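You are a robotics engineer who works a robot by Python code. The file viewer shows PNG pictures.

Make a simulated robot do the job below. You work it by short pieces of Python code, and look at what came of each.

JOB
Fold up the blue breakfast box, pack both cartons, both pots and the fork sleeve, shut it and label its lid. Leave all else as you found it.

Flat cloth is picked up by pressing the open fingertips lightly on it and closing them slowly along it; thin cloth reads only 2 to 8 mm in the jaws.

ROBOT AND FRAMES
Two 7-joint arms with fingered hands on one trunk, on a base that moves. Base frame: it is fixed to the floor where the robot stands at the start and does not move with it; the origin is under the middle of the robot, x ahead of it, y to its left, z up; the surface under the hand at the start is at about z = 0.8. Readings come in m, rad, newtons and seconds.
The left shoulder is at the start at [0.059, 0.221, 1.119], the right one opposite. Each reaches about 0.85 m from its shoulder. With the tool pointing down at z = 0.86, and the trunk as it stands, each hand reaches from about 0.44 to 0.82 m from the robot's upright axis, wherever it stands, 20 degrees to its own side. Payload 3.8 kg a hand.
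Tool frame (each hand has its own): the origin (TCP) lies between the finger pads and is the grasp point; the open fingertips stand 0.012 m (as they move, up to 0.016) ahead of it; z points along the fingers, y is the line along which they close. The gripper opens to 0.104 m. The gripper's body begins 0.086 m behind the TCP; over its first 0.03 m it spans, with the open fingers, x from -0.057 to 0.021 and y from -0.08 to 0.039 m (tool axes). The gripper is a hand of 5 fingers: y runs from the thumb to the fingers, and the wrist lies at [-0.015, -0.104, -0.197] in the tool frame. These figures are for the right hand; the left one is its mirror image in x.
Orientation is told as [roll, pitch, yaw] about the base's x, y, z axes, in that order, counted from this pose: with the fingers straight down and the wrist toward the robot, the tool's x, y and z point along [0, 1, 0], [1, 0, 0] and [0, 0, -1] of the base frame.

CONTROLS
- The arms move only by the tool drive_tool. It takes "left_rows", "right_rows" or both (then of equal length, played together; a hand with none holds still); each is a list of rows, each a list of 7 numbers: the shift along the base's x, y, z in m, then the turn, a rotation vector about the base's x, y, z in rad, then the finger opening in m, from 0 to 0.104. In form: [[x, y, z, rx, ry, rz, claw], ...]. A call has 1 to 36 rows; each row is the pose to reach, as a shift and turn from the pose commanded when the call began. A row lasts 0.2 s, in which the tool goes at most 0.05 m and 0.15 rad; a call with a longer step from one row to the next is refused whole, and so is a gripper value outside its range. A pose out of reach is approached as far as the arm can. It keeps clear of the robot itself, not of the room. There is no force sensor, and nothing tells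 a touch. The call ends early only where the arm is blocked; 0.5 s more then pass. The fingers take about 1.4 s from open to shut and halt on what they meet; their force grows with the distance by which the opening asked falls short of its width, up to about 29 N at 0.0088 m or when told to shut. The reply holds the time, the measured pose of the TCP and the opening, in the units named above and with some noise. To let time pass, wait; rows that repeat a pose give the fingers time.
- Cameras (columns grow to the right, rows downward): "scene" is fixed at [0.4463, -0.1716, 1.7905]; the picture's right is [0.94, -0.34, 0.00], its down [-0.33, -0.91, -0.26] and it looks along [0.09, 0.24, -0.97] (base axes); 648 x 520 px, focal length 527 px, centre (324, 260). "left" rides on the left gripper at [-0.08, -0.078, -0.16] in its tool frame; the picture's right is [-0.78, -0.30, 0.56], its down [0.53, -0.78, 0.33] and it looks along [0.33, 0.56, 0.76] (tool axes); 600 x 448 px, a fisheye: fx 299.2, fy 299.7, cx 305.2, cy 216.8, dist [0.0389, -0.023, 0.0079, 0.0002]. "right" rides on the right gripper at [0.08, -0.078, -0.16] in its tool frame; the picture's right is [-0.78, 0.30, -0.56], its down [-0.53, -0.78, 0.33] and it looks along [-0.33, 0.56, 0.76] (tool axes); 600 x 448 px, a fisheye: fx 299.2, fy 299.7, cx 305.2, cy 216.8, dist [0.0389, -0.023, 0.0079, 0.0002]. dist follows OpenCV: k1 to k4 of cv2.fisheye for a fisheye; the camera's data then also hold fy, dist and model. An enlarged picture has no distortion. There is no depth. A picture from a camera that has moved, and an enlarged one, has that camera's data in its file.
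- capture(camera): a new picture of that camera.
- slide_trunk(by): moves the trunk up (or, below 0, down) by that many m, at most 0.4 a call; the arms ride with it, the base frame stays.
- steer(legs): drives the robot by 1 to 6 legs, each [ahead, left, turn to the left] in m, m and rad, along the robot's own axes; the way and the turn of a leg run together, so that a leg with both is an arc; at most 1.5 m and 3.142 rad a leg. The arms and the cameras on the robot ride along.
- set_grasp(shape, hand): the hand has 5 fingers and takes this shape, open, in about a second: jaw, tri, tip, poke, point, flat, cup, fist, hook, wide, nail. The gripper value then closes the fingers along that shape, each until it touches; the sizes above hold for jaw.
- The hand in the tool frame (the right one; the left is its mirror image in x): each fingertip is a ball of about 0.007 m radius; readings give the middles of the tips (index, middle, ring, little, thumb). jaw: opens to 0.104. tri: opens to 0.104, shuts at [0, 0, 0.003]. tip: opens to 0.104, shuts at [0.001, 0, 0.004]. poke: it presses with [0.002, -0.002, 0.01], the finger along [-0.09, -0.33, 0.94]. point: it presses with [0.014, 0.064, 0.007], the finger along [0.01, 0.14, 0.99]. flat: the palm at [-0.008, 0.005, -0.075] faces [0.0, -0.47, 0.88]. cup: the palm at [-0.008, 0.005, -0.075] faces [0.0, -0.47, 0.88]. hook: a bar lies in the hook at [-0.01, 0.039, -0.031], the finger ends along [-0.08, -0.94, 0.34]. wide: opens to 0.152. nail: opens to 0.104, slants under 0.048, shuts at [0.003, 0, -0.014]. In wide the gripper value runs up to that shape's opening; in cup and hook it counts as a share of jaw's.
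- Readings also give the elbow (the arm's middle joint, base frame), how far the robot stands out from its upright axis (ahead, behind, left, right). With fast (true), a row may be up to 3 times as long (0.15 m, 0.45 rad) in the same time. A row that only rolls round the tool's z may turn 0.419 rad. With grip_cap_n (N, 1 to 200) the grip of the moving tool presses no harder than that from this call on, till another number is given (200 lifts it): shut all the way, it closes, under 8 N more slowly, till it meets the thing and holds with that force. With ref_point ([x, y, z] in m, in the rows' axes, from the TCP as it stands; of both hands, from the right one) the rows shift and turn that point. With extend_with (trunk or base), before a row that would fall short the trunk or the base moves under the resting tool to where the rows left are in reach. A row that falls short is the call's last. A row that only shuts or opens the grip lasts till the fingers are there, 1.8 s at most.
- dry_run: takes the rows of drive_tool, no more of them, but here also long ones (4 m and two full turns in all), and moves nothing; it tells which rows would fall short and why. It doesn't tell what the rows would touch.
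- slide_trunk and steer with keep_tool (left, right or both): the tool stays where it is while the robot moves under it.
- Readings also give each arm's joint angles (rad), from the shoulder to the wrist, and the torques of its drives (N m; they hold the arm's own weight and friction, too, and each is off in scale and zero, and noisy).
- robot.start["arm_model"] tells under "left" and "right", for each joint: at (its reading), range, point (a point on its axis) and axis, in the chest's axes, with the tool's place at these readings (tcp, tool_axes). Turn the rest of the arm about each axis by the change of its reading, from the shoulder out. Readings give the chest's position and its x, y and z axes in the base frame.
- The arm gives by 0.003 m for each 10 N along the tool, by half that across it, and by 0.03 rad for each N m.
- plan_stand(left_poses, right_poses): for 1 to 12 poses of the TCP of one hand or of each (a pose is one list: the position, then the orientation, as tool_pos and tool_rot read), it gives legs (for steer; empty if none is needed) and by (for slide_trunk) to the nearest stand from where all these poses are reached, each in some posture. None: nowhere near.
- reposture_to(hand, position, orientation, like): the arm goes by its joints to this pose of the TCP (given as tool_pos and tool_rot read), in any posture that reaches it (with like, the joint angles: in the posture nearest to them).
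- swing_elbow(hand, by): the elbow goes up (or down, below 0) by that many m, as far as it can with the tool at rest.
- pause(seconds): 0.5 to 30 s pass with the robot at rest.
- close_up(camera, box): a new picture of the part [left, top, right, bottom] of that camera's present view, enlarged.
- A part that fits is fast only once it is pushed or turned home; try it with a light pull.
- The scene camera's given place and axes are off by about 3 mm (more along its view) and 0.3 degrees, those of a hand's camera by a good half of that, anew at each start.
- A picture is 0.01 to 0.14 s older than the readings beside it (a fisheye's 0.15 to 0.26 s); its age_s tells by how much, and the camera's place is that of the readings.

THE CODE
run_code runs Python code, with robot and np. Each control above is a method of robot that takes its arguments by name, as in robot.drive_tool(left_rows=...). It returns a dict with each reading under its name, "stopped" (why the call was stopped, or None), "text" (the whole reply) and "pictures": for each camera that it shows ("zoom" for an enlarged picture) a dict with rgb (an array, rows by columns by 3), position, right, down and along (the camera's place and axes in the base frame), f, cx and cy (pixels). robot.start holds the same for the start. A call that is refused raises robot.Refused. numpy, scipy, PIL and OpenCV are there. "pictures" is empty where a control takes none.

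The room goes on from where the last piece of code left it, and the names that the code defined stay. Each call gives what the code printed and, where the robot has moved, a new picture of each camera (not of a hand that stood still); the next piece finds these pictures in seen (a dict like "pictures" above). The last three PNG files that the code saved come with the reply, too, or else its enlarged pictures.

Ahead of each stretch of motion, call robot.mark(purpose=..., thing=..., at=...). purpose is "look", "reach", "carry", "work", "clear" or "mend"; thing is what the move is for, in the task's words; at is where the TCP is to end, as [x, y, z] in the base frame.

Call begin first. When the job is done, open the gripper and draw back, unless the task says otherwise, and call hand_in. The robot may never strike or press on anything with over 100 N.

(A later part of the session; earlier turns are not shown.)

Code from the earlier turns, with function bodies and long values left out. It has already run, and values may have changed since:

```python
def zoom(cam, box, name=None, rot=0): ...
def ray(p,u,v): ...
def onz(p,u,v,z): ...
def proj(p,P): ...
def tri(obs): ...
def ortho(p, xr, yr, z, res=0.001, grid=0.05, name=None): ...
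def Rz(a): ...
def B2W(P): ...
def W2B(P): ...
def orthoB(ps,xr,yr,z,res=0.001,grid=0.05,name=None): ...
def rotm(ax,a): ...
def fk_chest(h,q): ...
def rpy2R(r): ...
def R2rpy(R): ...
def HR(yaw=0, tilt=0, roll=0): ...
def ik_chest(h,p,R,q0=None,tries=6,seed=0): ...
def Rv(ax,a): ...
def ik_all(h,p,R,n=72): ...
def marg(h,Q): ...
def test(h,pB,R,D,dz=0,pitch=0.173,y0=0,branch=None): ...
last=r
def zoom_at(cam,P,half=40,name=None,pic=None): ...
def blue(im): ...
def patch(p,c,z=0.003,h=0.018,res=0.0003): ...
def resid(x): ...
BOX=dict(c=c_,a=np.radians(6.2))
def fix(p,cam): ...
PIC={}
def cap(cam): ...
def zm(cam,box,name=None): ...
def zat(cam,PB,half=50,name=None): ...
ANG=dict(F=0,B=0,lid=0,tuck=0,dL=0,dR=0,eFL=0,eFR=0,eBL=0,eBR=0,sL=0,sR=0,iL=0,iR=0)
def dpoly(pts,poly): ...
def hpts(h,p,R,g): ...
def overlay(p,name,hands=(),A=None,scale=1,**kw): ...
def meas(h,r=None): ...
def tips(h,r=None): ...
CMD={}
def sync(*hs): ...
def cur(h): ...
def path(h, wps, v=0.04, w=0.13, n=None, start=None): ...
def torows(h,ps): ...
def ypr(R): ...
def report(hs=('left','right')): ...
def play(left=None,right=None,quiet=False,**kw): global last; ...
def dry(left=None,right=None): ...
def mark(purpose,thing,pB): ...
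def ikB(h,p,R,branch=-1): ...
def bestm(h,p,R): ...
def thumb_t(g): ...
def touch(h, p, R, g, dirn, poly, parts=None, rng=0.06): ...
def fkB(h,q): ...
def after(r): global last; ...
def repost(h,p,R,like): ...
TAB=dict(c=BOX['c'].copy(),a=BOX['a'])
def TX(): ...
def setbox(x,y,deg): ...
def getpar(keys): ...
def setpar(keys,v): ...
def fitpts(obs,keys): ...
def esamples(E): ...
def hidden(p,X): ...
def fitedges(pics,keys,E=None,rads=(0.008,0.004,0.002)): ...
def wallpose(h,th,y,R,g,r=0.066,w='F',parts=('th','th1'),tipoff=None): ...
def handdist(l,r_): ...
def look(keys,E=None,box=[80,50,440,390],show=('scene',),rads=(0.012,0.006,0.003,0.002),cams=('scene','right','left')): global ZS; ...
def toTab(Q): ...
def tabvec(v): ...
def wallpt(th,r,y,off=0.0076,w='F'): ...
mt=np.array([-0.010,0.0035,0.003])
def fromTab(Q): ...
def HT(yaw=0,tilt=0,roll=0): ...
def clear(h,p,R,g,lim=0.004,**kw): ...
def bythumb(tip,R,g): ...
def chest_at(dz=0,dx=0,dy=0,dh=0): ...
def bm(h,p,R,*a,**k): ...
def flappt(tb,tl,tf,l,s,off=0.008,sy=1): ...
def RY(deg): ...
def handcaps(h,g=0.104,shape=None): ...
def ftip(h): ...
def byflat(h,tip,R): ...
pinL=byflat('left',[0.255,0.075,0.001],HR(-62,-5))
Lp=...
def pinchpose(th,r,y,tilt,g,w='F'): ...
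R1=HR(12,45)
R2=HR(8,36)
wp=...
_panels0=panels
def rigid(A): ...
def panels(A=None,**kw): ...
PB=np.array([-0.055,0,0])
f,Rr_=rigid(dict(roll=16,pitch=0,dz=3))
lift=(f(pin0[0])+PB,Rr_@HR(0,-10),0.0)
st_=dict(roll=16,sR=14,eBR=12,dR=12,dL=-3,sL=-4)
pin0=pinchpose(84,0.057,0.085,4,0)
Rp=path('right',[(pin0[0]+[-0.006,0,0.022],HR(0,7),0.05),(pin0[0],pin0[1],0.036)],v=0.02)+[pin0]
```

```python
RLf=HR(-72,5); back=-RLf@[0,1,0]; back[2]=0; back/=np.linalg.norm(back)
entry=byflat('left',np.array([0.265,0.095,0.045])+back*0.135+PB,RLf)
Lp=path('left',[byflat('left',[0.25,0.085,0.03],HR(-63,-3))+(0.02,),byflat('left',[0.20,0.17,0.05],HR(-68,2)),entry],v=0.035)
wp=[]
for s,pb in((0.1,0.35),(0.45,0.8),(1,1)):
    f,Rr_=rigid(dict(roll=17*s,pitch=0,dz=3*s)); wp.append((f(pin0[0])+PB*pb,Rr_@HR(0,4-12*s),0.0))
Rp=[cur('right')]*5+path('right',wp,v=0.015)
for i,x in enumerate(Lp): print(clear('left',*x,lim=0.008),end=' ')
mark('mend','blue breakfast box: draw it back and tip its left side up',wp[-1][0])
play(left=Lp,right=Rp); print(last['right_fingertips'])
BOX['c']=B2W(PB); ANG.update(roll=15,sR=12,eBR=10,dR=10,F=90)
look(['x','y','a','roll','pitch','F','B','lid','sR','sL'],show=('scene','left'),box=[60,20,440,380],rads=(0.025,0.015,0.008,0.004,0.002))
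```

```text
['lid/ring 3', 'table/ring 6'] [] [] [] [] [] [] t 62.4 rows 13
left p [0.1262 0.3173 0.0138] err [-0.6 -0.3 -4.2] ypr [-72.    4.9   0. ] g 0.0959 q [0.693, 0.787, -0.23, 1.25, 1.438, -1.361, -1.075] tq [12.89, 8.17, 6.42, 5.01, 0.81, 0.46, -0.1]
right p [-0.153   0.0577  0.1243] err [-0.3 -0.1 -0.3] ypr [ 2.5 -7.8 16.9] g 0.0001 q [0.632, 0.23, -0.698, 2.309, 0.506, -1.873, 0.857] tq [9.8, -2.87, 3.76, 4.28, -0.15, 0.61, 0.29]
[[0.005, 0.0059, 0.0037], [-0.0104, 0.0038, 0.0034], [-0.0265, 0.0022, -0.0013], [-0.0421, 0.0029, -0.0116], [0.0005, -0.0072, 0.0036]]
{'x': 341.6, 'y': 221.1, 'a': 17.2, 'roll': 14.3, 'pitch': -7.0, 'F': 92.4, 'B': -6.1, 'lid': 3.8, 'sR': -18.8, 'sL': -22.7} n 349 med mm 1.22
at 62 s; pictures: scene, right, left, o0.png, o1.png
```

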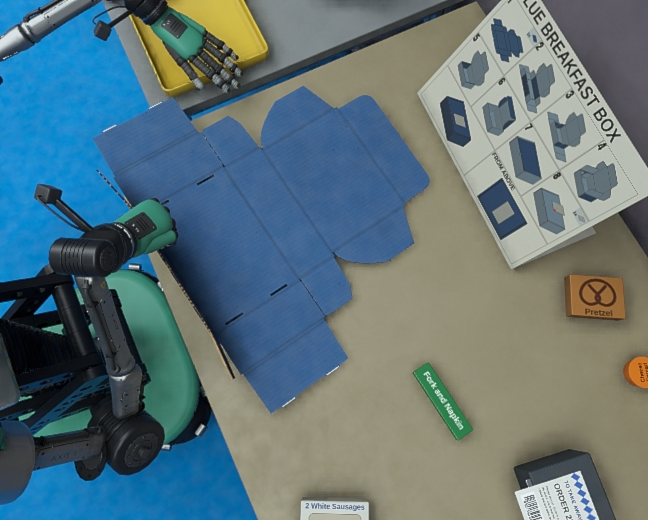

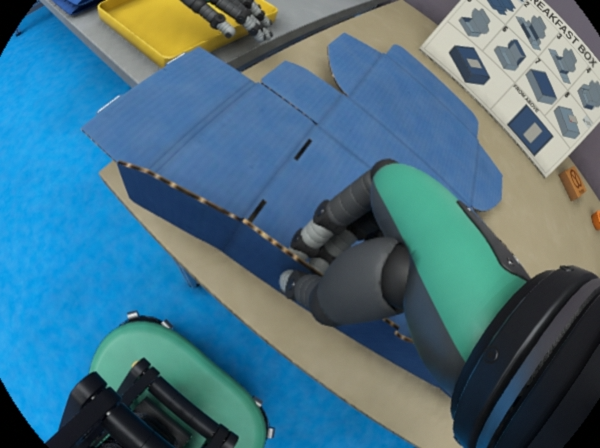

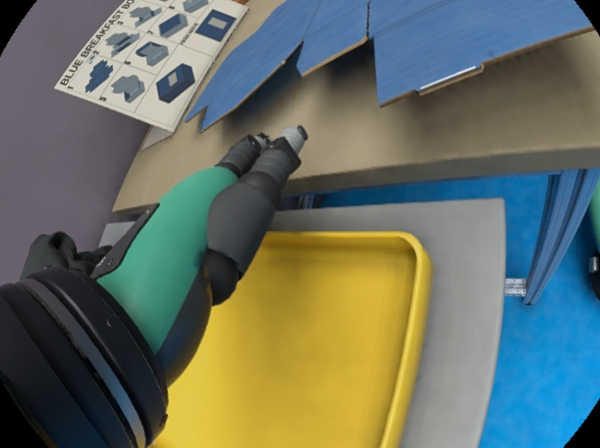

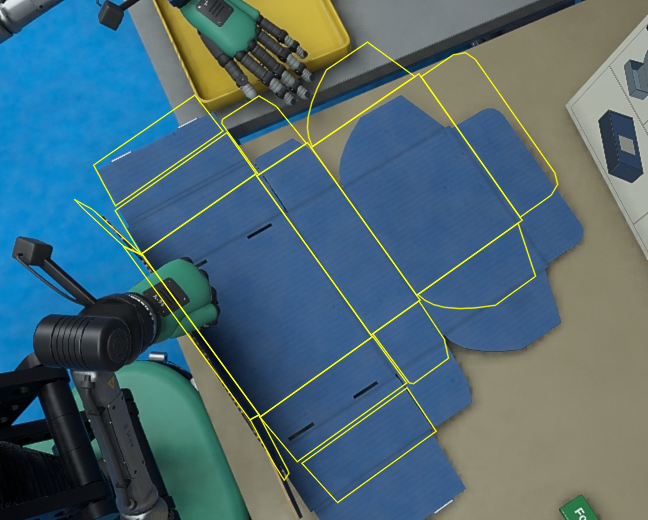

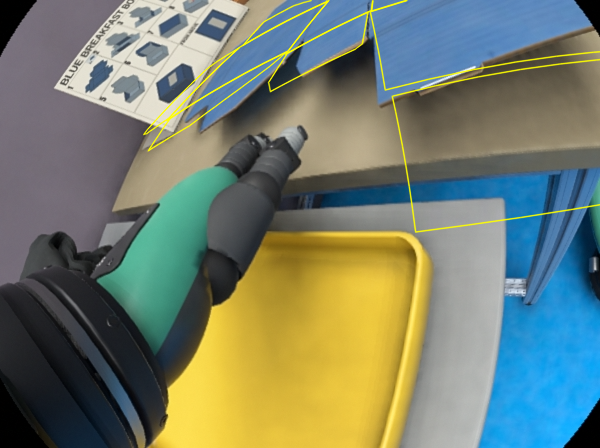

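```python
Sx,Lx,Rx_=PIC['scene'],PIC['left'],PIC['right']
setbox(0.36,0.19,12); ANG.update(roll=10,pitch=5,B=5,lid=3,sR=5,sL=-4,F=90,dL=0,dR=5,eBR=5,tuck=0)
obs=[(Sx,305,86,('dL',7)),(Sx,414,243,('dR',7)),(Sx,347,358,('iR',2)),(Sx,273,413,('iR',1)),(Sx,173,98,('iL',2)),(Sx,94,139,('iL',1)),(Lx,381,106,('iL',2)),(Lx,301,77,('eBL',3)),(Lx,200,133,('dL',7)),(Rx_,82,129,('iL',1)),(Rx_,201,48,('iL',2)),(Rx_,344,33,('dL',7))]
fitpts(obs,['x','y','a','roll','pitch','dz','B','sR','sL'])
look(['x','y','a','roll','pitch','dz','F','B','lid','sR','sL','dL'],show=('scene',),box=[60,50,440,420],rads=(0.006,0.003,0.002))
P=panels(); print({k:P[k].round(3).tolist() for k in('base','lid')},P['dL'][6:8].round(3),P['eBL'][3].round(3),P['iL'][2].round(3))
print(toTab(np.zeros(3)),np.degrees(BOX['a']-TAB['a'])); report(); print(tips('left').round(3))
```

```text
{'x': np.float64(360.3), 'y': np.float64(160.9), 'a': np.float64(14.8), 'roll': np.float64(8.7), 'pitch': np.float64(8.3), 'dz': np.float64(3.6), 'B': np.float64(3.5), 'sR': np.float64(-3.0), 'sL': np.float64(-0.7)} res mm [2.5 2.1 1.5 1.8 3.6 2.1 4.2 0.5 1.2 1.1 4.3 2.2]
{'x': 357.5, 'y': 161.1, 'a': 14.7, 'roll': 7.3, 'pitch': 5.9, 'dz': 9.9, 'F': 92.8, 'B': 5.9, 'lid': -2.9, 'sR': 1.9, 'sL': 4.0, 'dL': -1.5} n 548 med mm 0.5
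{'base': [[-0.09, -0.135, 0.029], [0.092, -0.133, 0.011], [0.092, 0.131, 0.044], [-0.09, 0.128, 0.063]], 'lid': [[0.174, -0.122, 0.012], [0.352, -0.121, 0.003], [0.352, 0.121, 0.034], [0.174, 0.12, 0.043]]} [[0.251 0.194 0.046]
 [0.319 0.194 0.043]] [0.157 0.214 0.055] [0.087 0.297 0.078]
[ 0.00850496 -0.02581443  0.        ] 8.534221329347865
left p [0.1593 0.3631 0.0138] err [-0.6 -0.3 -4.2] ypr [-65.2   4.9  -0. ] g 0.0959 q [0.693, 0.787, -0.23, 1.25, 1.438, -1.361, -1.075] tq [12.89, 8.17, 6.42, 5.01, 0.81, 0.46, -0.1]
right p [-0.0873  0.0724  0.1243] err [-0.3 -0.1 -0.3] ypr [ 9.2 -7.8 16.9] g 0.0001 q [0.632, 0.23, -0.698, 2.309, 0.506, -1.873, 0.857] tq [9.8, -2.87, 3.76, 4.28, -0.15, 0.61, 0.29]
[[0.188 0.273 0.047]
 [0.212 0.275 0.038]
 [0.229 0.29  0.046]
 [0.24  0.32  0.056]
 [0.144 0.3   0.066]]
at 62 s; pictures: o0.png
```

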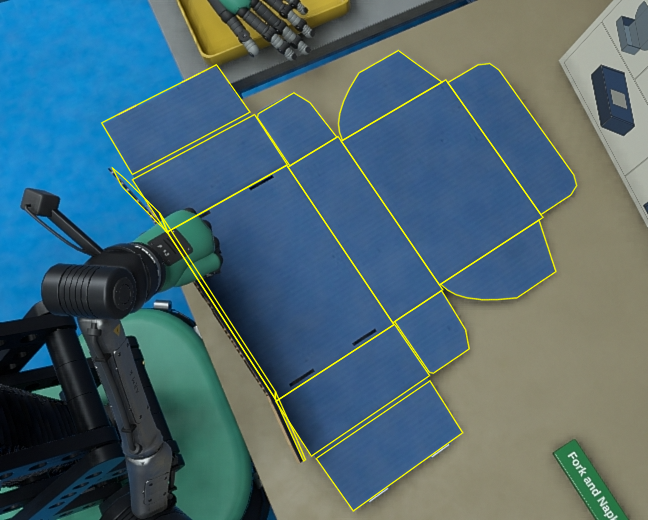

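```python
sync('left'); CMD['left'][2]=0.104
pr=cur('right')
Rp=path('right',[(pr[0]+[0,0.0,0.03],pr[1],0)],v=0.012)
RLf=HR(-76,9)
Lp=path('left',[byflat('left',[0.235,0.235,0.022],HR(-70,7)),byflat('left',[0.248,0.195,0.013],RLf)+(0.02,),byflat('left',[0.26,0.148,0.012],RLf)+(0.015,)],v=0.022)
for x in Lp: print(clear('left',*x,lim=0.008,roll=10,pitch=8,dz=14),bm('left',*x),end=' ')
print(bm('right',*Rp[-1]))
mark('reach','blue breakfast box: flat hand under the lid',Lp[-1][0])
play(left=Lp,right=Rp)
ANG.update(roll=9.5,pitch=8,dz=14)
look(['x','y','a','roll','pitch','dz','F','B','lid','sR','sL','dL'],show=('scene',),box=[60,50,440,420],rads=(0.015,0.008,0.004,0.002))
P=panels(); print(P['lid'].round(3).tolist(),P['dL'][6:8].round(3),tips('left').round(3))
```

```text
['tray/lit 5'] 1.07 [] 1.05 [] 0.94 ['table/ring 6'] 0.81 ['table/ring 2'] 0.66 ['table/ring 2'] 0.61 ['table/ring 1'] 0.57 ['dL/lit1 7', 'table/ring 1'] 0.56 ['dL/lit1 0', 'table/ring 1'] 0.57 0.21
t 64.9 rows 9
left p [ 0.2265  0.2413 -0.0202] err [ 0.9 -1.5  1.9] ypr [-75.8   9.1  -0.1] g 0.0959 q [1.093, 0.41, -0.401, 0.632, 1.353, -1.335, -1.401] tq [17.7, 2.69, 3.88, 5.6, 0.97, 0.17, -0.08]
right p [-0.087   0.0718  0.1557] err [ 0.1 -0.7  1.1] ypr [ 9.2 -7.7 17. ] g 0.0001 q [0.766, 0.251, -0.716, 2.307, 0.623, -1.915, 0.956] tq [10.34, -2.01, 4.62, 3.73, -0.3, 0.75, 0.18]
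{'x': 349.7, 'y': 164.0, 'a': 13.5, 'roll': 9.7, 'pitch': 10.6, 'dz': 24.7, 'F': 86.0, 'B': 6.7, 'lid': -1.4, 'sR': 3.0, 'sL': 1.8, 'dL': -1.1} n 542 med mm 0.5
[[0.173, -0.121, 0.022], [0.352, -0.119, 0.006], [0.352, 0.122, 0.047], [0.173, 0.119, 0.063]] [[0.251 0.194 0.067]
 [0.319 0.195 0.061]] [[0.241 0.151 0.02 ]
 [0.265 0.148 0.011]
 [0.284 0.161 0.019]
 [0.3   0.189 0.027]
 [0.202 0.185 0.036]]
at 65 s; pictures: scene, right, left, o0.png
```

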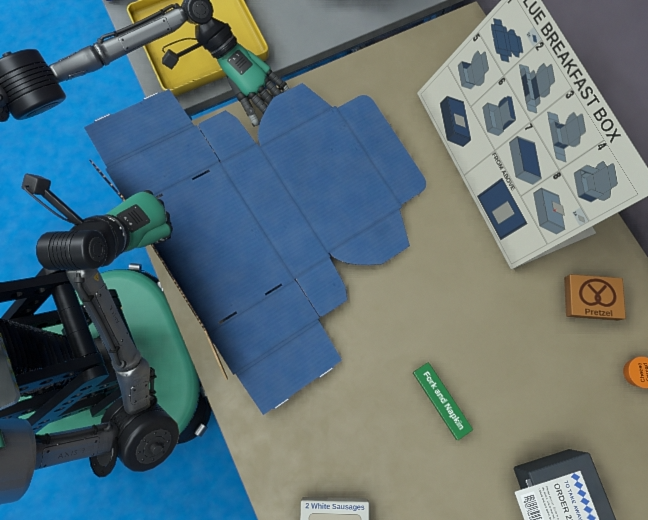

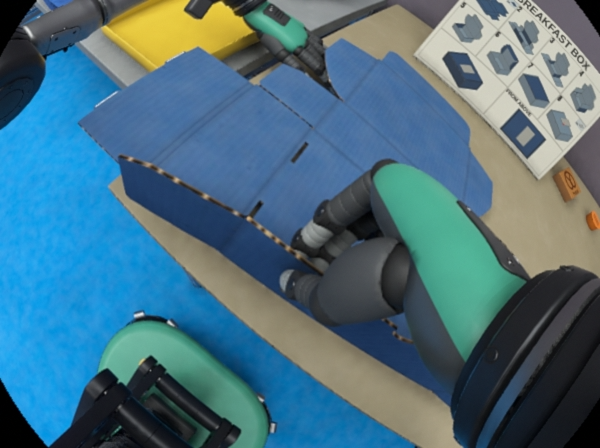

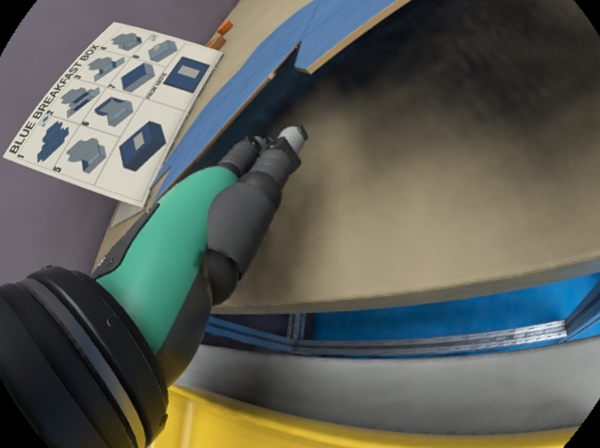

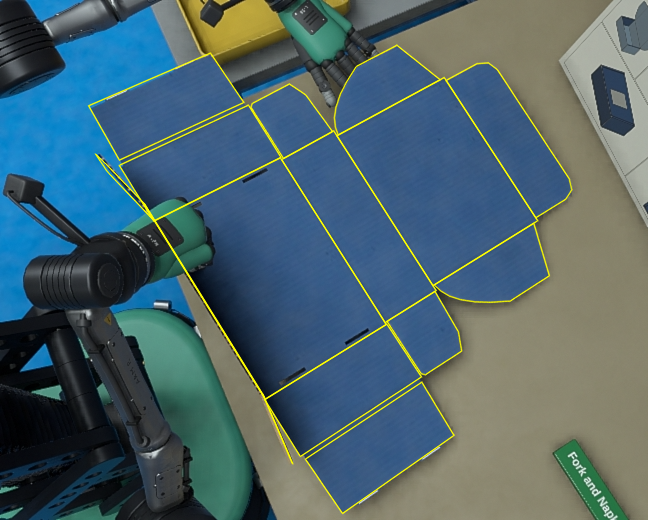

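```python
f,Rr_=rigid(ANG); piv=np.array([0.0915,-0.133,0]); loc=(meas('right')[0]-piv-[0,0,ANG['dz']*1e-3])@Rr_+piv; print('pinch on the wall at',loc.round(3))
Lw=[byflat('left',[0.255,0.125,0.019],HR(-74,18)),byflat('left',[0.247,0.100,0.026],HR(-73,23)),byflat('left',[0.245,0.092,0.032],HR(-73,24))]
Lp=path('left',Lw,v=0.014,w=0.07)
for x in Lp: print(clear('left',*x,lim=0.006),bm('left',*x),end=' ')
land=(np.array([loc[0]+0.010,loc[1],loc[2]-0.001]),HR(0,0),0.0)
Rp=[cur('right')]*(len(Lp)-1)+path('right',[(land[0]+[0,-0.003,0.02],HR(2,-2,4),0),land+(0.01,)],v=0.02)
mark('carry','blue breakfast box: set it down with the lid on the left hand',land[0])
play(left=Lp,right=Rp)
ANG.update(roll=0,pitch=-5,dz=16,B=14,lid=0,sR=0,sL=0,dL=5,F=88); BOX['c']=B2W([0.01,0,0])
look(['x','y','a','roll','pitch','dz','F','B','lid','dL'],show=('scene',),box=[60,20,440,420],rads=(0.025,0.015,0.008,0.004,0.002))
print(tips('left').round(3))
```

```text
pinch on the wall at [-0.096  0.084  0.062]
['dL/lit1 -0', 'table/ring 2'] 0.59 ['dL/lit1 -3', 'table/ring 3'] 0.62 ['dL/lit1 -4', 'iL/cam 1', 'table/ring 6'] 0.65 ['dL/lit1 -6', 'iL/cam -9'] 0.7 ['dL/lit1 -7', 'iL/cam -15'] 0.75 ['dL/lit1 -10', 'iL/cam -15'] 0.79 ['lid/idx1 2', 'dL/lit1 -11', 'iL/cam -17'] 0.81 t 68.7 rows 13
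left p [ 0.2106  0.1739 -0.022 ] err [1.3 0.8 4.9] ypr [-72.9  23.8   0.2] g 0.0959 q [0.862, 0.368, -0.267, 0.883, 1.484, -1.223, -1.389] tq [16.33, 3.09, 4.23, 6.29, 1.34, 0.19, -0.05]
right p [-0.0871  0.0826  0.0595] err [-0.8 -1.8 -1.7] ypr [ 0.1 -0.   0.2] g 0.0001 q [0.799, 0.272, -1.185, 2.231, 0.148, -1.899, 1.152] tq [9.07, -2.29, 5.01, 4.27, -0.65, 0.09, 0.19]
{'x': 356.8, 'y': 158.3, 'a': 10.0, 'roll': 0.7, 'pitch': -12.3, 'dz': 36.4, 'F': 93.5, 'B': 2.5, 'lid': -0.3, 'dL': -1.8} n 546 med mm 0.57
[[0.21  0.116 0.041]
 [0.235 0.114 0.034]
 [0.252 0.13  0.04 ]
 [0.264 0.161 0.042]
 [0.167 0.149 0.044]]
at 69 s; pictures: scene, right, left, o0.png
```

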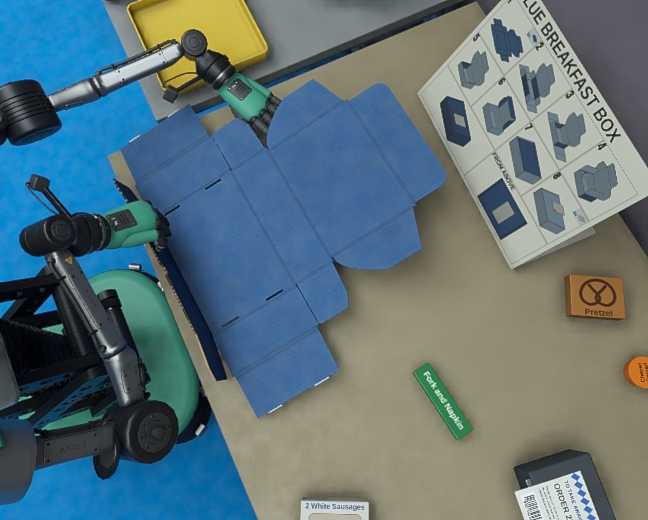

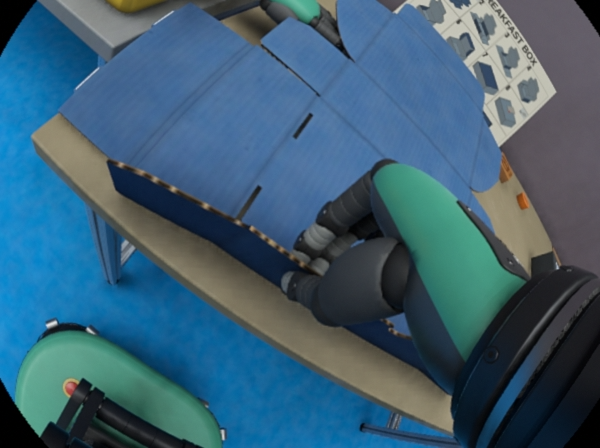

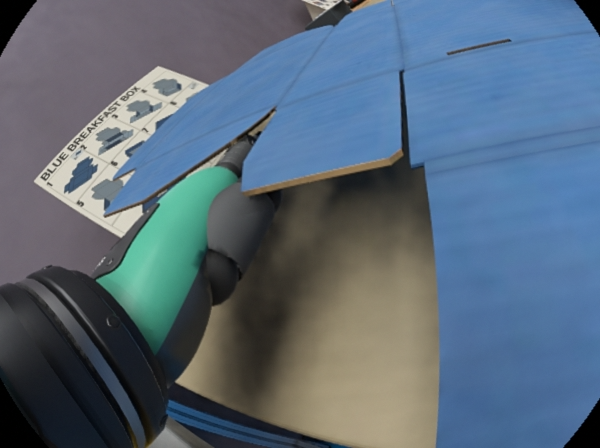

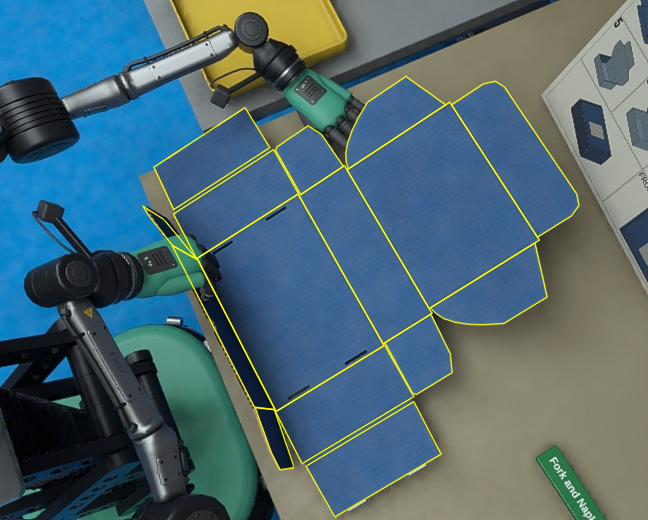

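```python
CMD['left'][0]=CMD['left'][0]+[0.001,0,0.004]
print(clear('left',*meas('left'),lim=0.01), toTab(np.zeros(3)))
pr=cur('right'); print(pr[0])
pinR=HR(16,6); pinP=np.array([-0.032,0.07,0.006]); gp_=0.016
Rp=[(pr[0],pr[1],0.03)]+path('right',[(pr[0]+[-0.004,0,0.04],HR(4,0),0.03),(np.array([-0.06,0.075,0.108]),HR(10,2),0.02),(pinP+[0.008,0,0.06],HR(15,3),gp_),(pinP+[0.001,0,0.02],pinR,gp_,0.018),(pinP,pinR,gp_,0.007)],v=0.028,start=(pr[0],pr[1],0.03))
for x in Rp: print(x[0].round(3),clear('right',*x),bm('right',*x))
for F in(84,90): print(clear('right',pinP+[0,0,0.006],pinR,gp_,lim=0.02,F=F,pitch=0,dz=0,roll=0))
for B in(120,130,138): print(B,clear('right',pinP+[0,0,0.006],pinR,gp_,lim=0.0,F=84,pitch=0,dz=0,roll=0,B=B))
```

```text
['eBL/th2 -7', 'dL/idx1 -3'] [ 0.0074818 -0.0284724  0.       ]
[-0.09716356  0.08595952  0.06115478]
[-0.097  0.086  0.061] [] 0.29
[-0.1    0.086  0.078] [] 0.27
[-0.101  0.086  0.101] [] 0.25
[-0.082  0.08   0.106] [] 0.26
[-0.055  0.074  0.107] [] 0.3
[-0.033  0.071  0.088] [] 0.36
[-0.024  0.07   0.064] [] 0.4
[-0.027  0.07   0.046] [] 0.4
[-0.03  0.07  0.03] ['base/mid 2'] 0.39
[-0.031  0.07   0.02 ] ['base/mid -8'] 0.4
[-0.032  0.07   0.012] ['base/mid -8', 'table/th 1'] 0.41
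[-0.032  0.07   0.007] ['base/mid -8', 'table/th -5'] 0.42
[-0.032  0.07   0.006] ['base/mid -9', 'table/th -6'] 0.42
['base/th -2', 'F/neck 14', 'table/th 0']
['base/th -2', 'F/th2 8', 'table/th 0']
120 ['base/th -2']
130 ['base/th -2', 'tuck/wrist -3']
138 ['base/th -2', 'lid/flange -20', 'tuck/wrist -46']
at 69 s; pictures: none, as the robot has not moved
```

```python
mark('reach','blue breakfast box: pin the base',pinP)
play(right=Rp,grip_cap_n=200)
ANG.update(roll=0,pitch=0,dz=0,B=28,lid=0,dL=8,F=84,eBL=10)
look(['x','y','a','F','B','lid','dL','eBL'],show=('scene',),box=[60,20,440,420],rads=(0.025,0.015,0.008,0.004,0.002))
print(tips('left').round(3),tips('right').round(3)); report(['left'])
```

```text
t 72.9 rows 13
right p [-0.0298  0.0708  0.0107] err [2.2 0.8 4.7] ypr [15.7  6.6  0.1] g 0.0135 q [0.752, 0.442, -1.15, 2.103, 0.143, -1.428, 0.941] tq [6.3, -0.78, 1.7, 2.37, 0.73, -0.11, 0.15]
{'x': 348.7, 'y': 151.6, 'a': 13.0, 'F': 105.6, 'B': 35.8, 'lid': -12.4, 'dL': 10.1, 'eBL': 17.1} n 258 med mm 1.29
[[0.223 0.109 0.04 ]
 [0.248 0.106 0.034]
 [0.266 0.12  0.039]
 [0.28  0.151 0.042]
 [0.182 0.145 0.044]] [[-0.006  0.085  0.009]
 [-0.001  0.069  0.009]
 [-0.003  0.051  0.012]
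 [ 0.002  0.038  0.023]
 [-0.028  0.074  0.007]]
left p [ 0.2108  0.1866 -0.0222] err [-1.9  0.1  0.7] ypr [-72.6  23.8  -0.1] g 0.0959 q [0.864, 0.367, -0.269, 0.881, 1.482, -1.223, -1.388] tq [17.02, 2.34, 4.19, 6.42, 1.36, 0.16, -0.05]
at 73 s; pictures: scene, right, o0.png
```

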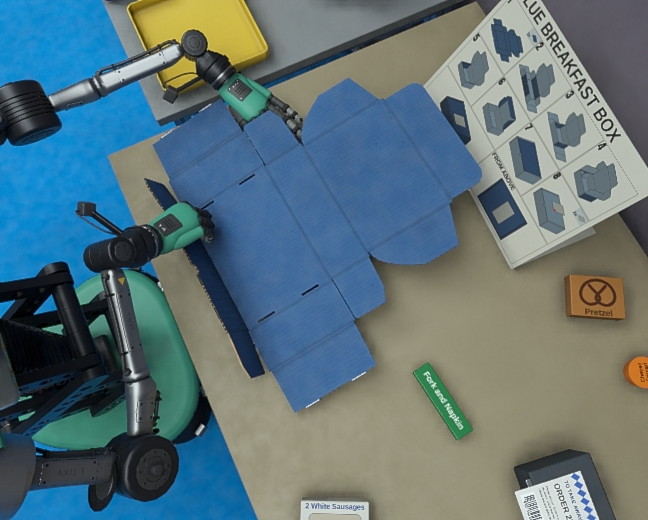

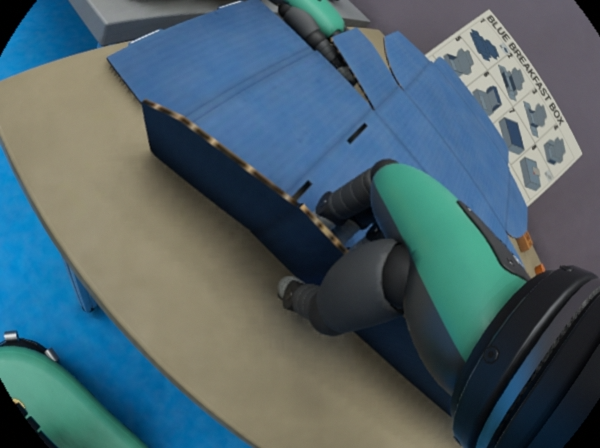

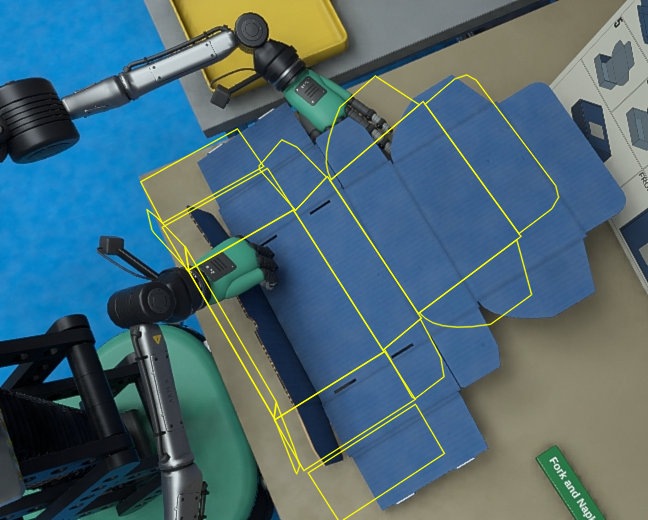

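```python
Sx,Lx,Rx_=PIC['scene'],PIC['left'],PIC['right']
setbox(0.43,0.16,10); ANG.update(roll=0,pitch=-15,dz=45,B=5,lid=0,sR=0,sL=0,F=84,dL=0,dR=0,eBR=0,eBL=5,tuck=0)
obs=[(Sx,350,78,('dL',7)),(Sx,458,243,('dR',7)),(Sx,374,368,('iR',2)),(Sx,296,411,('iR',1)),(Sx,221,100,('iL',2)),(Sx,154,144,('iL',1)),(Rx_,107,57,('iL',1)),(Rx_,398,32,('dL',7)),(Rx_,143,101,('eFL',3)),(Sx,147,179,('eFL',3))]
fitpts(obs,['x','y','a','roll','pitch','dz','B','F'])
look(['x','y','a','roll','pitch','dz','F','B','lid','sR','sL','dL','eBL'],show=('scene','left','right'),box=[100,40,490,420],rads=(0.006,0.003,0.002))
P=panels(); print(P['base'].round(3).tolist(),P['lid'].round(3).tolist(),P['F'].round(3).tolist())
print(toTab(np.zeros(3)),np.degrees(BOX['a']-TAB['a'])); print(tips('left').round(3),tips('right').round(3),last['right_fingertips'])
```

```text
{'x': np.float64(421.4), 'y': np.float64(144.0), 'a': np.float64(9.7), 'roll': np.float64(0.8), 'pitch': np.float64(-15.3), 'dz': np.float64(39.3), 'B': np.float64(-4.3), 'F': np.float64(88.2)} res mm [3.4 6.1 6.5 2.8 4.9 1.7 4.  0.1 2.1 4.7]
{'x': 420.9, 'y': 144.6, 'a': 9.9, 'roll': 0.1, 'pitch': -15.0, 'dz': 44.9, 'F': 85.4, 'B': -3.6, 'lid': -1.4, 'sR': 0.7, 'sL': 1.7, 'dL': -2.0, 'eBL': 13.7} n 541 med mm 0.46
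[[-0.086, -0.133, -0.002], [0.091, -0.133, 0.046], [0.091, 0.133, 0.046], [-0.086, 0.133, -0.001]] [[0.172, -0.122, 0.062], [0.348, -0.122, 0.093], [0.348, 0.122, 0.093], [0.172, 0.122, 0.062]] [[-0.086, -0.13, -0.002], [-0.113, -0.13, 0.076], [-0.113, 0.13, 0.076], [-0.086, 0.13, -0.001]]
[ 0.06980062 -0.04901004  0.        ] 3.654487807615729
[[0.146 0.14  0.04 ]
 [0.172 0.138 0.034]
 [0.189 0.154 0.039]
 [0.201 0.185 0.042]
 [0.104 0.174 0.044]] [[-0.081  0.104  0.009]
 [-0.075  0.088  0.009]
 [-0.076  0.07   0.012]
 [-0.07   0.058  0.023]
 [-0.102  0.092  0.007]] [[0.0058, 0.0119, 0.0027], [-0.0114, 0.0133, 0.003], [-0.028, 0.0074, -0.0003], [-0.0418, 0.0109, -0.0113], [-0.0002, -0.0119, 0.002]]
at 73 s; pictures: o0.png, o1.png, o2.png
```

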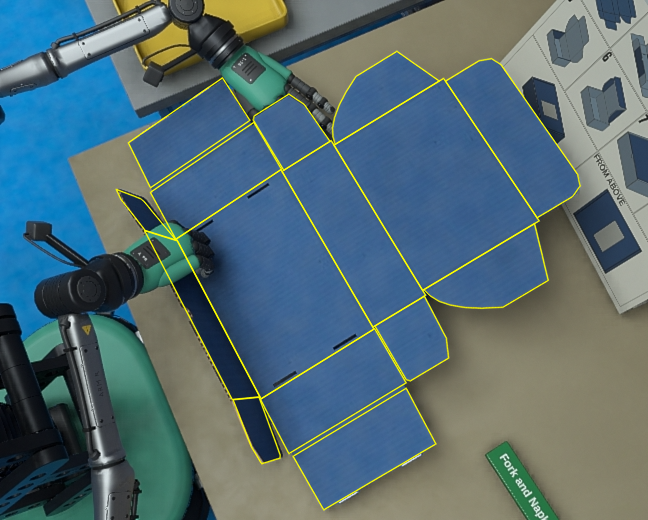

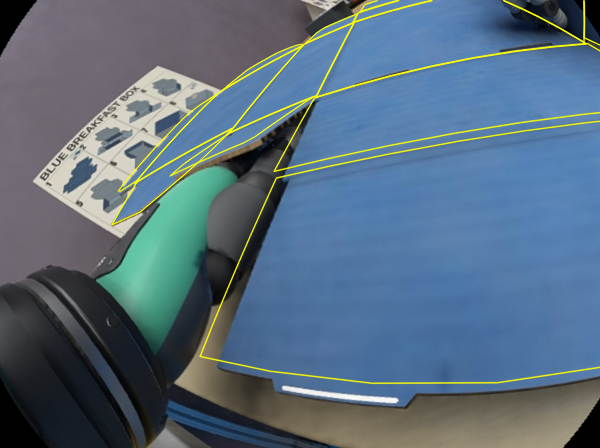

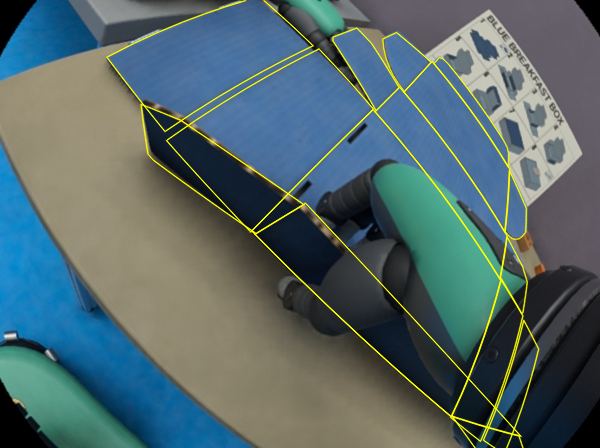

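```python
L_=meas('left')
for d in(0,0.02,0.04,0.06,0.07):
    print(d,clear('left',L_[0]+[d,0,0],L_[1],0.104,lim=0.012))
pr=cur('right'); print(pr[0],ypr(pr[1]))
for d in(0.06,0.07): print(bm('right',pr[0]+[-d,0,0.012],pr[1]),toTab(np.array([[-0.0915-d,0.133,0],[-0.0915-d,-0.133,0]])).round(3))
```

```text
0 ['eBL/idx1 -3', 'sL/th1 -6', 'iL/th2 -8']
0.02 ['eBL/idx1 1']
0.04 ['eBL/idx1 6', 'dL/lit1 9']
0.06 ['dL/lit1 1']
0.07 ['dL/idx1 0']
[-0.09307162  0.09438155  0.006     ] [16.2  6.  -0. ]
0.23 [[-0.09   0.074  0.   ]
 [-0.073 -0.191  0.   ]]
0.21 [[-0.1    0.073  0.   ]
 [-0.083 -0.192  0.   ]]
at 73 s; pictures: none, as the robot has not moved
```

```python
pr=cur('right'); Rr=HR(10,3)
Rp=path('right',[(pr[0]+[0,0,0.011],pr[1],0.016,0.008),(pr[0]+[-0.03,0.004,0.013],Rr,0.016),(pr[0]+[-0.064,0.010,0.013],Rr,0.016)],v=0.014)
mark('mend','blue breakfast box: pull it back onto the left fingers',Rp[-1][0])
play(right=Rp)
BOX['c']=B2W([-0.06,0.005,0]); ANG.update(pitch=-12,dz=36,B=2,eBL=2)
look(['x','y','a','roll','pitch','dz','F','B','lid','dL'],show=('scene',),box=[60,40,450,420],rads=(0.02,0.012,0.006,0.003,0.002))
print(toTab(np.zeros(3)),np.degrees(BOX['a']-TAB['a'])); print(tips('left').round(3),tips('right').round(3),clear('left',*meas('left'),lim=0.01))
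```

```text
t 74.9 rows 8
right p [-0.1572  0.1038  0.0182] err [-0.1 -0.6 -0.8] ypr [9.9 3.  0. ] g 0.014 q [0.698, 0.38, -1.222, 2.234, 0.047, -1.686, 1.073] tq [8.16, -1.93, 4.58, 5.08, -0.5, 0.41, 0.08]
{'x': 357.4, 'y': 133.4, 'a': 6.3, 'roll': 2.0, 'pitch': -9.0, 'dz': 25.7, 'F': 81.0, 'B': 4.0, 'lid': -2.8, 'dL': -10.5} n 490 med mm 0.96
[ 0.00542051 -0.05328816  0.        ] 0.12056366552842028
[[0.202 0.153 0.04 ]
 [0.227 0.153 0.034]
 [0.244 0.169 0.039]
 [0.254 0.201 0.042]
 [0.158 0.184 0.044]] [[-0.084  0.107  0.015]
 [-0.081  0.091  0.015]
 [-0.078  0.074  0.019]
 [-0.072  0.061  0.031]
 [-0.114  0.094  0.014]] ['eBL/th1 -0', 'dL/idx 0']
at 75 s; pictures: scene, right, left, o0.png
```

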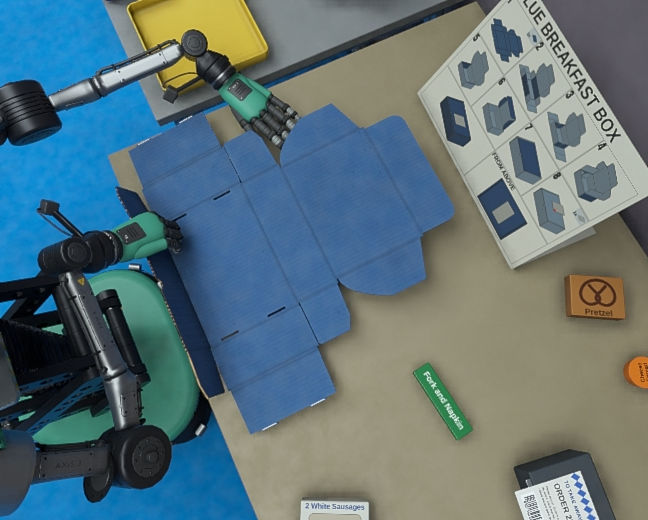

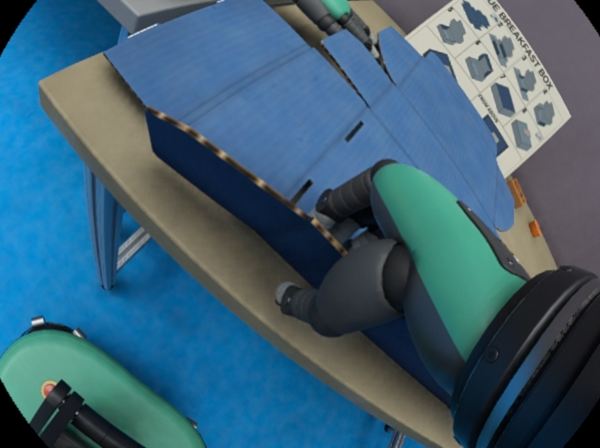

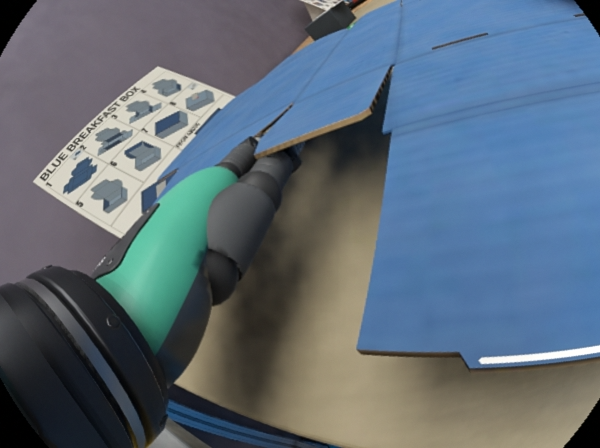

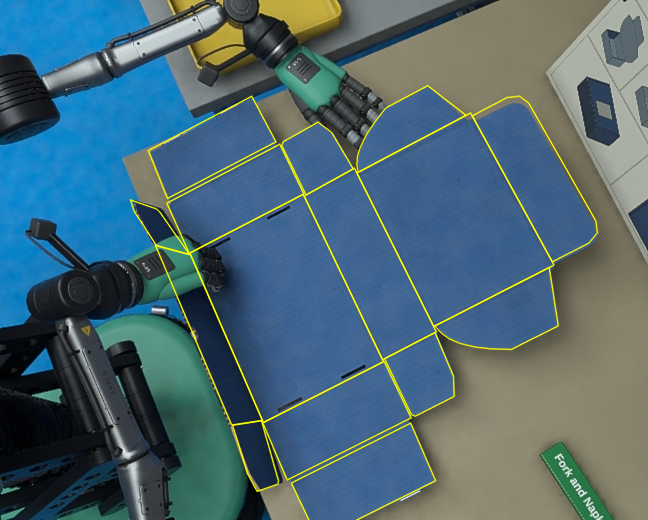

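```python
ANG.update(dL=0)
def settle(h,pose,**kw):
    for pit in np.arange(-3,-30,-0.5):
        k=dict(kw,pitch=pit,dz=-183*np.sin(np.radians(pit)),roll=0,B=3,lid=0,dL=4,eBL=0); N,Q,rr=hpts(h,*pose[:3]); P=panels(**k)
        ok=True
        for nm in('lid','dL','B'):
            poly=P[nm]; n=np.cross(poly[1]-poly[0],poly[2]-poly[1]); n/=np.linalg.norm(n); n*=np.sign(n[2]); d=(Q-poly[0])@n; dd=dpoly(Q,poly)
            if ((dd<rr)|((d>0)&(np.abs(dd-np.abs(d))<1e-6))).any(): ok=False
        if ok: return k
for yaw,tilt,x,zt in[(-72,24,0.235,0.03),(-76,18,0.24,0.022),(-80,18,0.235,0.022),(-76,14,0.24,0.015),(-82,22,0.235,0.028)]:
    ps=byflat('left',[x,0.09,zt],HR(yaw,tilt)); k=settle('left',ps); print(yaw,tilt,k['pitch'],clear('left',*ps,lim=0.015,**k),bm('left',*ps))
```

```text
-72 24 -11.0 ['B/th 11', 'eBL/th2 -7', 'lid/idx1 2', 'dL/idx1 0'] 0.5
-76 18 -11.0 ['B/th 15', 'eBL/th2 -2', 'lid/idx1 7', 'dL/palm 1', 'table/ring 9'] -1
-80 18 -11.0 ['eBL/th2 0', 'lid/idx1 7', 'dL/palm 1', 'table/ring 9'] -1
-76 14 -11.0 ['eBL/th2 -2', 'lid/idx1 10', 'dL/palm -0', 'table/ring 3'] -1
-82 22 -10.5 ['B/th 13', 'eBL/th2 4', 'lid/idx1 5', 'dL/idx1 0', 'table/ring 15'] -1
at 75 s; pictures: none, as the robot has not moved
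```

```python
pr=cur('right'); print(pr[0])
Rp=path('right',[(np.array([pr[0][0]+0.002,pr[0][1],0.008]),HR(8,-3),0.016)],v=0.005)
Lt=byflat('left',[0.238,0.088,0.03],HR(-70,24))
Lp=[cur('left')]*3+path('left',[Lt],v=0.013)
print(bm('left',*Lt),clear('left',*Lt,**settle('left',Lt)))
mark('reach','blue breakfast box: flat hand under the lid',Lt[0])
play(left=Lp,right=Rp)
ANG.update(pitch=-11.5,dz=36,B=2,eBL=6,roll=0)
look(['x','y','a','roll','pitch','dz','F','B','lid','dL','eBL'],show=('scene',),box=[60,40,450,420],rads=(0.015,0.008,0.004,0.002))
print(toTab(np.zeros(3)),np.degrees(BOX['a']-TAB['a'])); print(tips('left').round(3),tips('right').round(3),clear('left',*meas('left'),lim=0.01))
```

```text
[-0.098818    0.09864388  0.019     ]
0.59 ['eBL/th2 -8', 'lid/idx1 1', 'dL/idx1 0']
t 77.4 rows 9
left p [ 0.197   0.1665 -0.0276] err [-1.1 -0.6  1.3] ypr [-70.   23.9   0.2] g 0.0957 q [0.99, 0.232, -0.316, 0.677, 1.452, -1.206, -1.475] tq [17.39, 1.19, 3.28, 7.08, 1.43, 0.26, 0.02]
right p [-0.0965  0.0988  0.0127] err [0.3 0.2 4.7] ypr [ 7.8 -2.6 -0.1] g 0.0154 q [0.691, 0.311, -1.173, 2.161, 0.099, -1.778, 1.101] tq [6.68, -1.5, 2.76, 2.48, 0.14, 0.25, 0.15]
{'x': 361.8, 'y': 129.1, 'a': 5.7, 'roll': -0.5, 'pitch': -6.4, 'dz': 46.8, 'F': 70.5, 'B': -1.1, 'lid': 2.0, 'dL': -4.8, 'eBL': 10.8} n 223 med mm 1.18
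[ 0.00933381 -0.05805384  0.        ] -0.45248513227014975
[[0.208 0.097 0.035]
 [0.233 0.094 0.028]
 [0.25  0.109 0.034]
 [0.262 0.141 0.037]
 [0.165 0.128 0.038]] [[-0.089  0.111  0.009]
 [-0.086  0.094  0.009]
 [-0.082  0.077  0.012]
 [-0.077  0.064  0.024]
 [-0.117  0.1    0.01 ]] ['B/th 8', 'eBL/palm -4', 'lid/idx1 -2', 'dL/idx1 -10']
at 77 s; pictures: scene, right, left, o0.png
```

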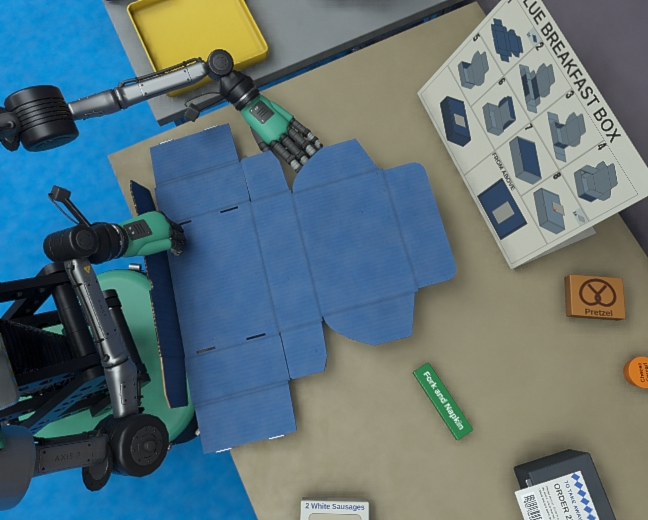

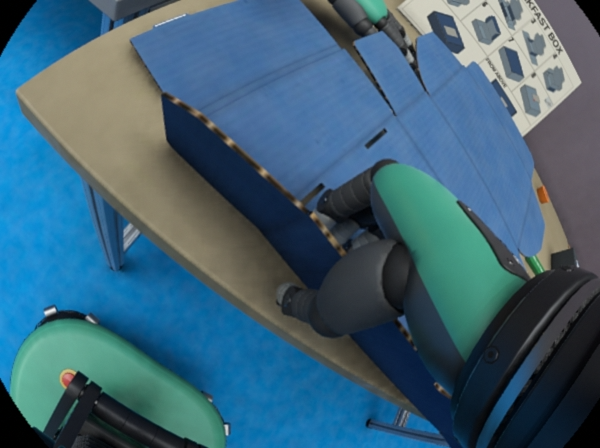

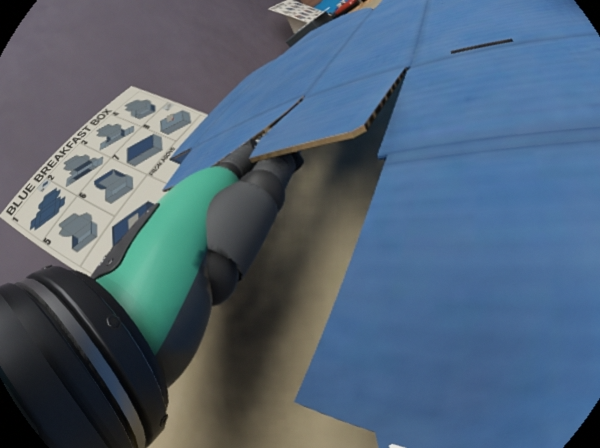

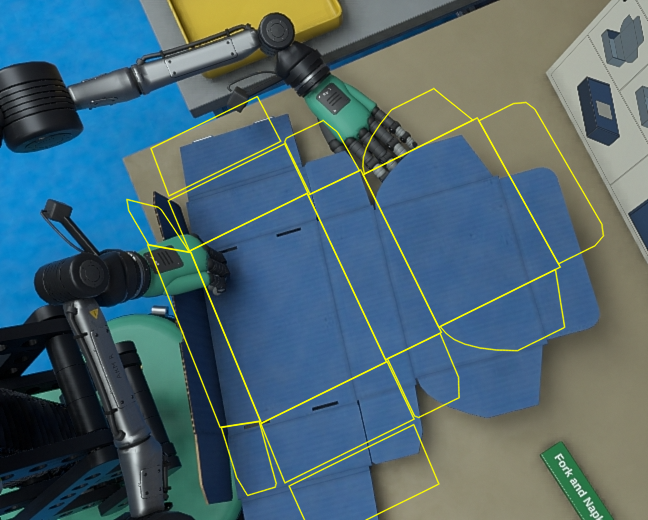

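```python
Sx,Lx,Rx_=PIC['scene'],PIC['left'],PIC['right']
setbox(0.33,0.1,-8); ANG.update(roll=0,pitch=-9,dz=28,B=2,lid=0,sR=0,sL=0,F=84,dL=0,dR=0,eBR=0,eBL=5,tuck=0)
obs=[(Sx,358,139,('dL',7)),(Sx,411,337,('dR',7)),(Sx,296,430,('iR',2)),(Sx,204,453,('iR',1)),(Sx,229,124,('iL',2)),(Sx,150,148,('iL',1)),(Rx_,131,40,('iL',1)),(Lx,296,403,('iL',2))]
fitpts(obs,['x','y','a','roll','pitch','dz'])
look(['x','y','a','roll','pitch','dz','F','B','lid','sR','sL','dL','eBL'],show=('scene',),box=[90,100,480,470],rads=(0.006,0.003,0.002))
P=panels(); print(P['base'].round(3).tolist(),toTab(P['base']).round(3).tolist(),P['dL'][3:8].round(3).tolist())
print(toTab(np.zeros(3)),np.degrees(BOX['a']-TAB['a'])); print(tips('left').round(3),tips('right').round(3),ypr(meas('left')[1]),clear('left',*meas('left'),lim=0.01))
zat('scene',tips('left')[1],40,'o1.png');
```

```text
{'x': np.float64(335.9), 'y': np.float64(112.5), 'a': np.float64(-6.1), 'roll': np.float64(1.1), 'pitch': np.float64(-7.2), 'dz': np.float64(20.3)} res mm [4.9 0.7 2.1 0.8 3.1 2.2 0.8 1.1]
{'x': 335.7, 'y': 112.6, 'a': -5.9, 'roll': 0.2, 'pitch': -9.7, 'dz': 28.7, 'F': 85.8, 'B': -0.1, 'lid': -2.0, 'sR': 1.9, 'sL': 2.1, 'dL': -0.6, 'eBL': 6.2} n 505 med mm 0.56
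[[-0.089, -0.133, -0.001], [0.091, -0.133, 0.03], [0.091, 0.133, 0.031], [-0.089, 0.133, -0.0]] [[-0.133, -0.183, -0.001], [0.043, -0.221, 0.03], [0.099, 0.039, 0.031], [-0.077, 0.077, -0.0]] [[0.193, 0.158, 0.047], [0.208, 0.171, 0.049], [0.226, 0.183, 0.051], [0.25, 0.196, 0.054], [0.317, 0.196, 0.063]]
[-0.01834943 -0.07169712  0.        ] -12.114807164378584
[[0.208 0.156 0.035]
 [0.233 0.159 0.028]
 [0.247 0.177 0.034]
 [0.252 0.21  0.037]
 [0.16  0.178 0.038]] [[-0.085  0.11   0.009]
 [-0.079  0.094  0.009]
 [-0.072  0.078  0.012]
 [-0.064  0.066  0.024]
 [-0.111  0.093  0.01 ]] [-57.8  23.9   0.2] ['eBL/th1 -1', 'dL/idx -0']
at 77 s; pictures: o0.png, o1.png
```

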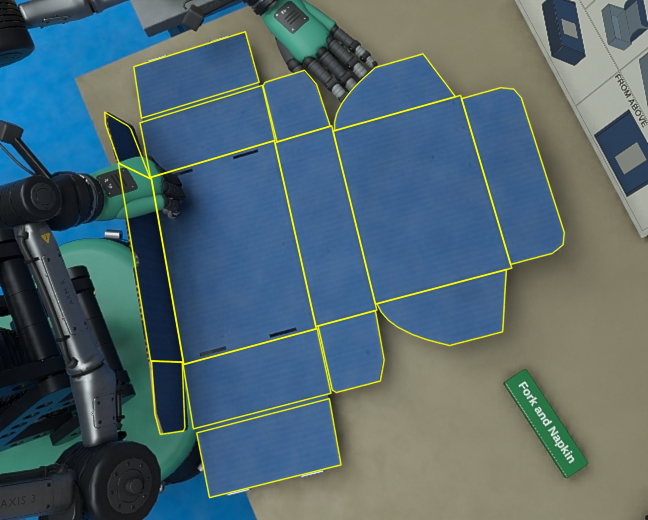

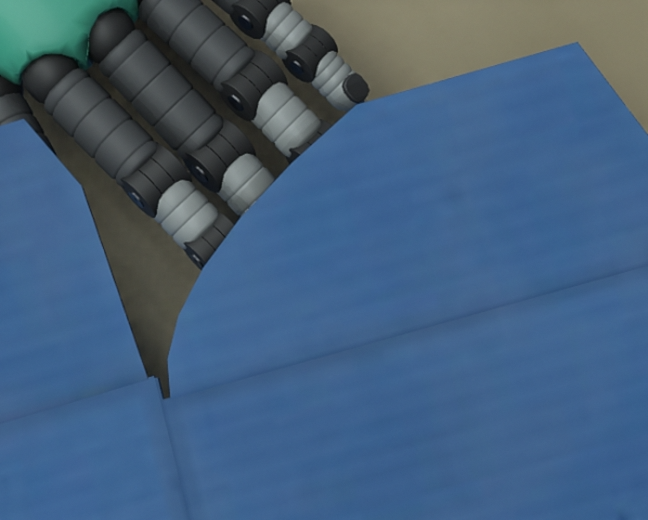

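```python
def gate(h,ps,allow=(),lim=0.002,states=None,**kw):
    bad=[]
    for i,x in enumerate(ps):
        k=dict(kw,**(states[i] if states else {}))
        c=[c for c in clear(h,*x[:3],lim=lim,**k) if not c.startswith(tuple(allow))] if allow else clear(h,*x[:3],lim=lim,**k)
        m=bm(h,*x[:2])
        if c or m<0.08: bad.append((i,c,m))
    if bad: print(h,'CHECK',bad)
    return not bad
print(cur('left')[0]+cur('left')[1]@ftip('left'))
L1=byflat('left',[0.232,0.156,0.055],HR(-59,35)); L2=byflat('left',[0.230,0.152,0.088],HR(-60,44))
for ps in(L1,L2):
    k=settle('left',ps); print(k['pitch'],clear('left',*ps,lim=0.012,**k),bm('left',*ps))
k=settle('left',L2); pit=np.radians(-k['pitch'])
gR=0.07; Rp1=HR(4,-4)
for nm,pose in dict(adv=(np.array([-0.074,0.035,0.013+0.0015+0.06*np.tan(pit)+0.004]),Rp1,gR),pin=(np.array([-0.072,0.035,0.0135]),Rp1,gR)).items():
    print(nm,pose[0],clear('right',*pose,lim=0.008,**(k if nm=='adv' else dict(pitch=0,dz=0,roll=0))),bm('right',*pose))
```

```text
[0.23332126 0.1594276  0.03      ]
-11.5 ['eBL/th1 -5', 'dL/idx 1', 'tray/wrist 0'] 0.38
-17.5 ['eBL/th -1', 'dL/idx 1', 'iL/cam -1', 'tray/wrist -7'] -1
adv [-0.074       0.035       0.03741793] ['base/mid 4', 'F/th1 -9'] 0.24
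pin [-0.072   0.035   0.0135] ['base/idx -3', 'F/th2 -11', 'table/idx -0'] 0.27
at 77 s; pictures: none, as the robot has not moved
```

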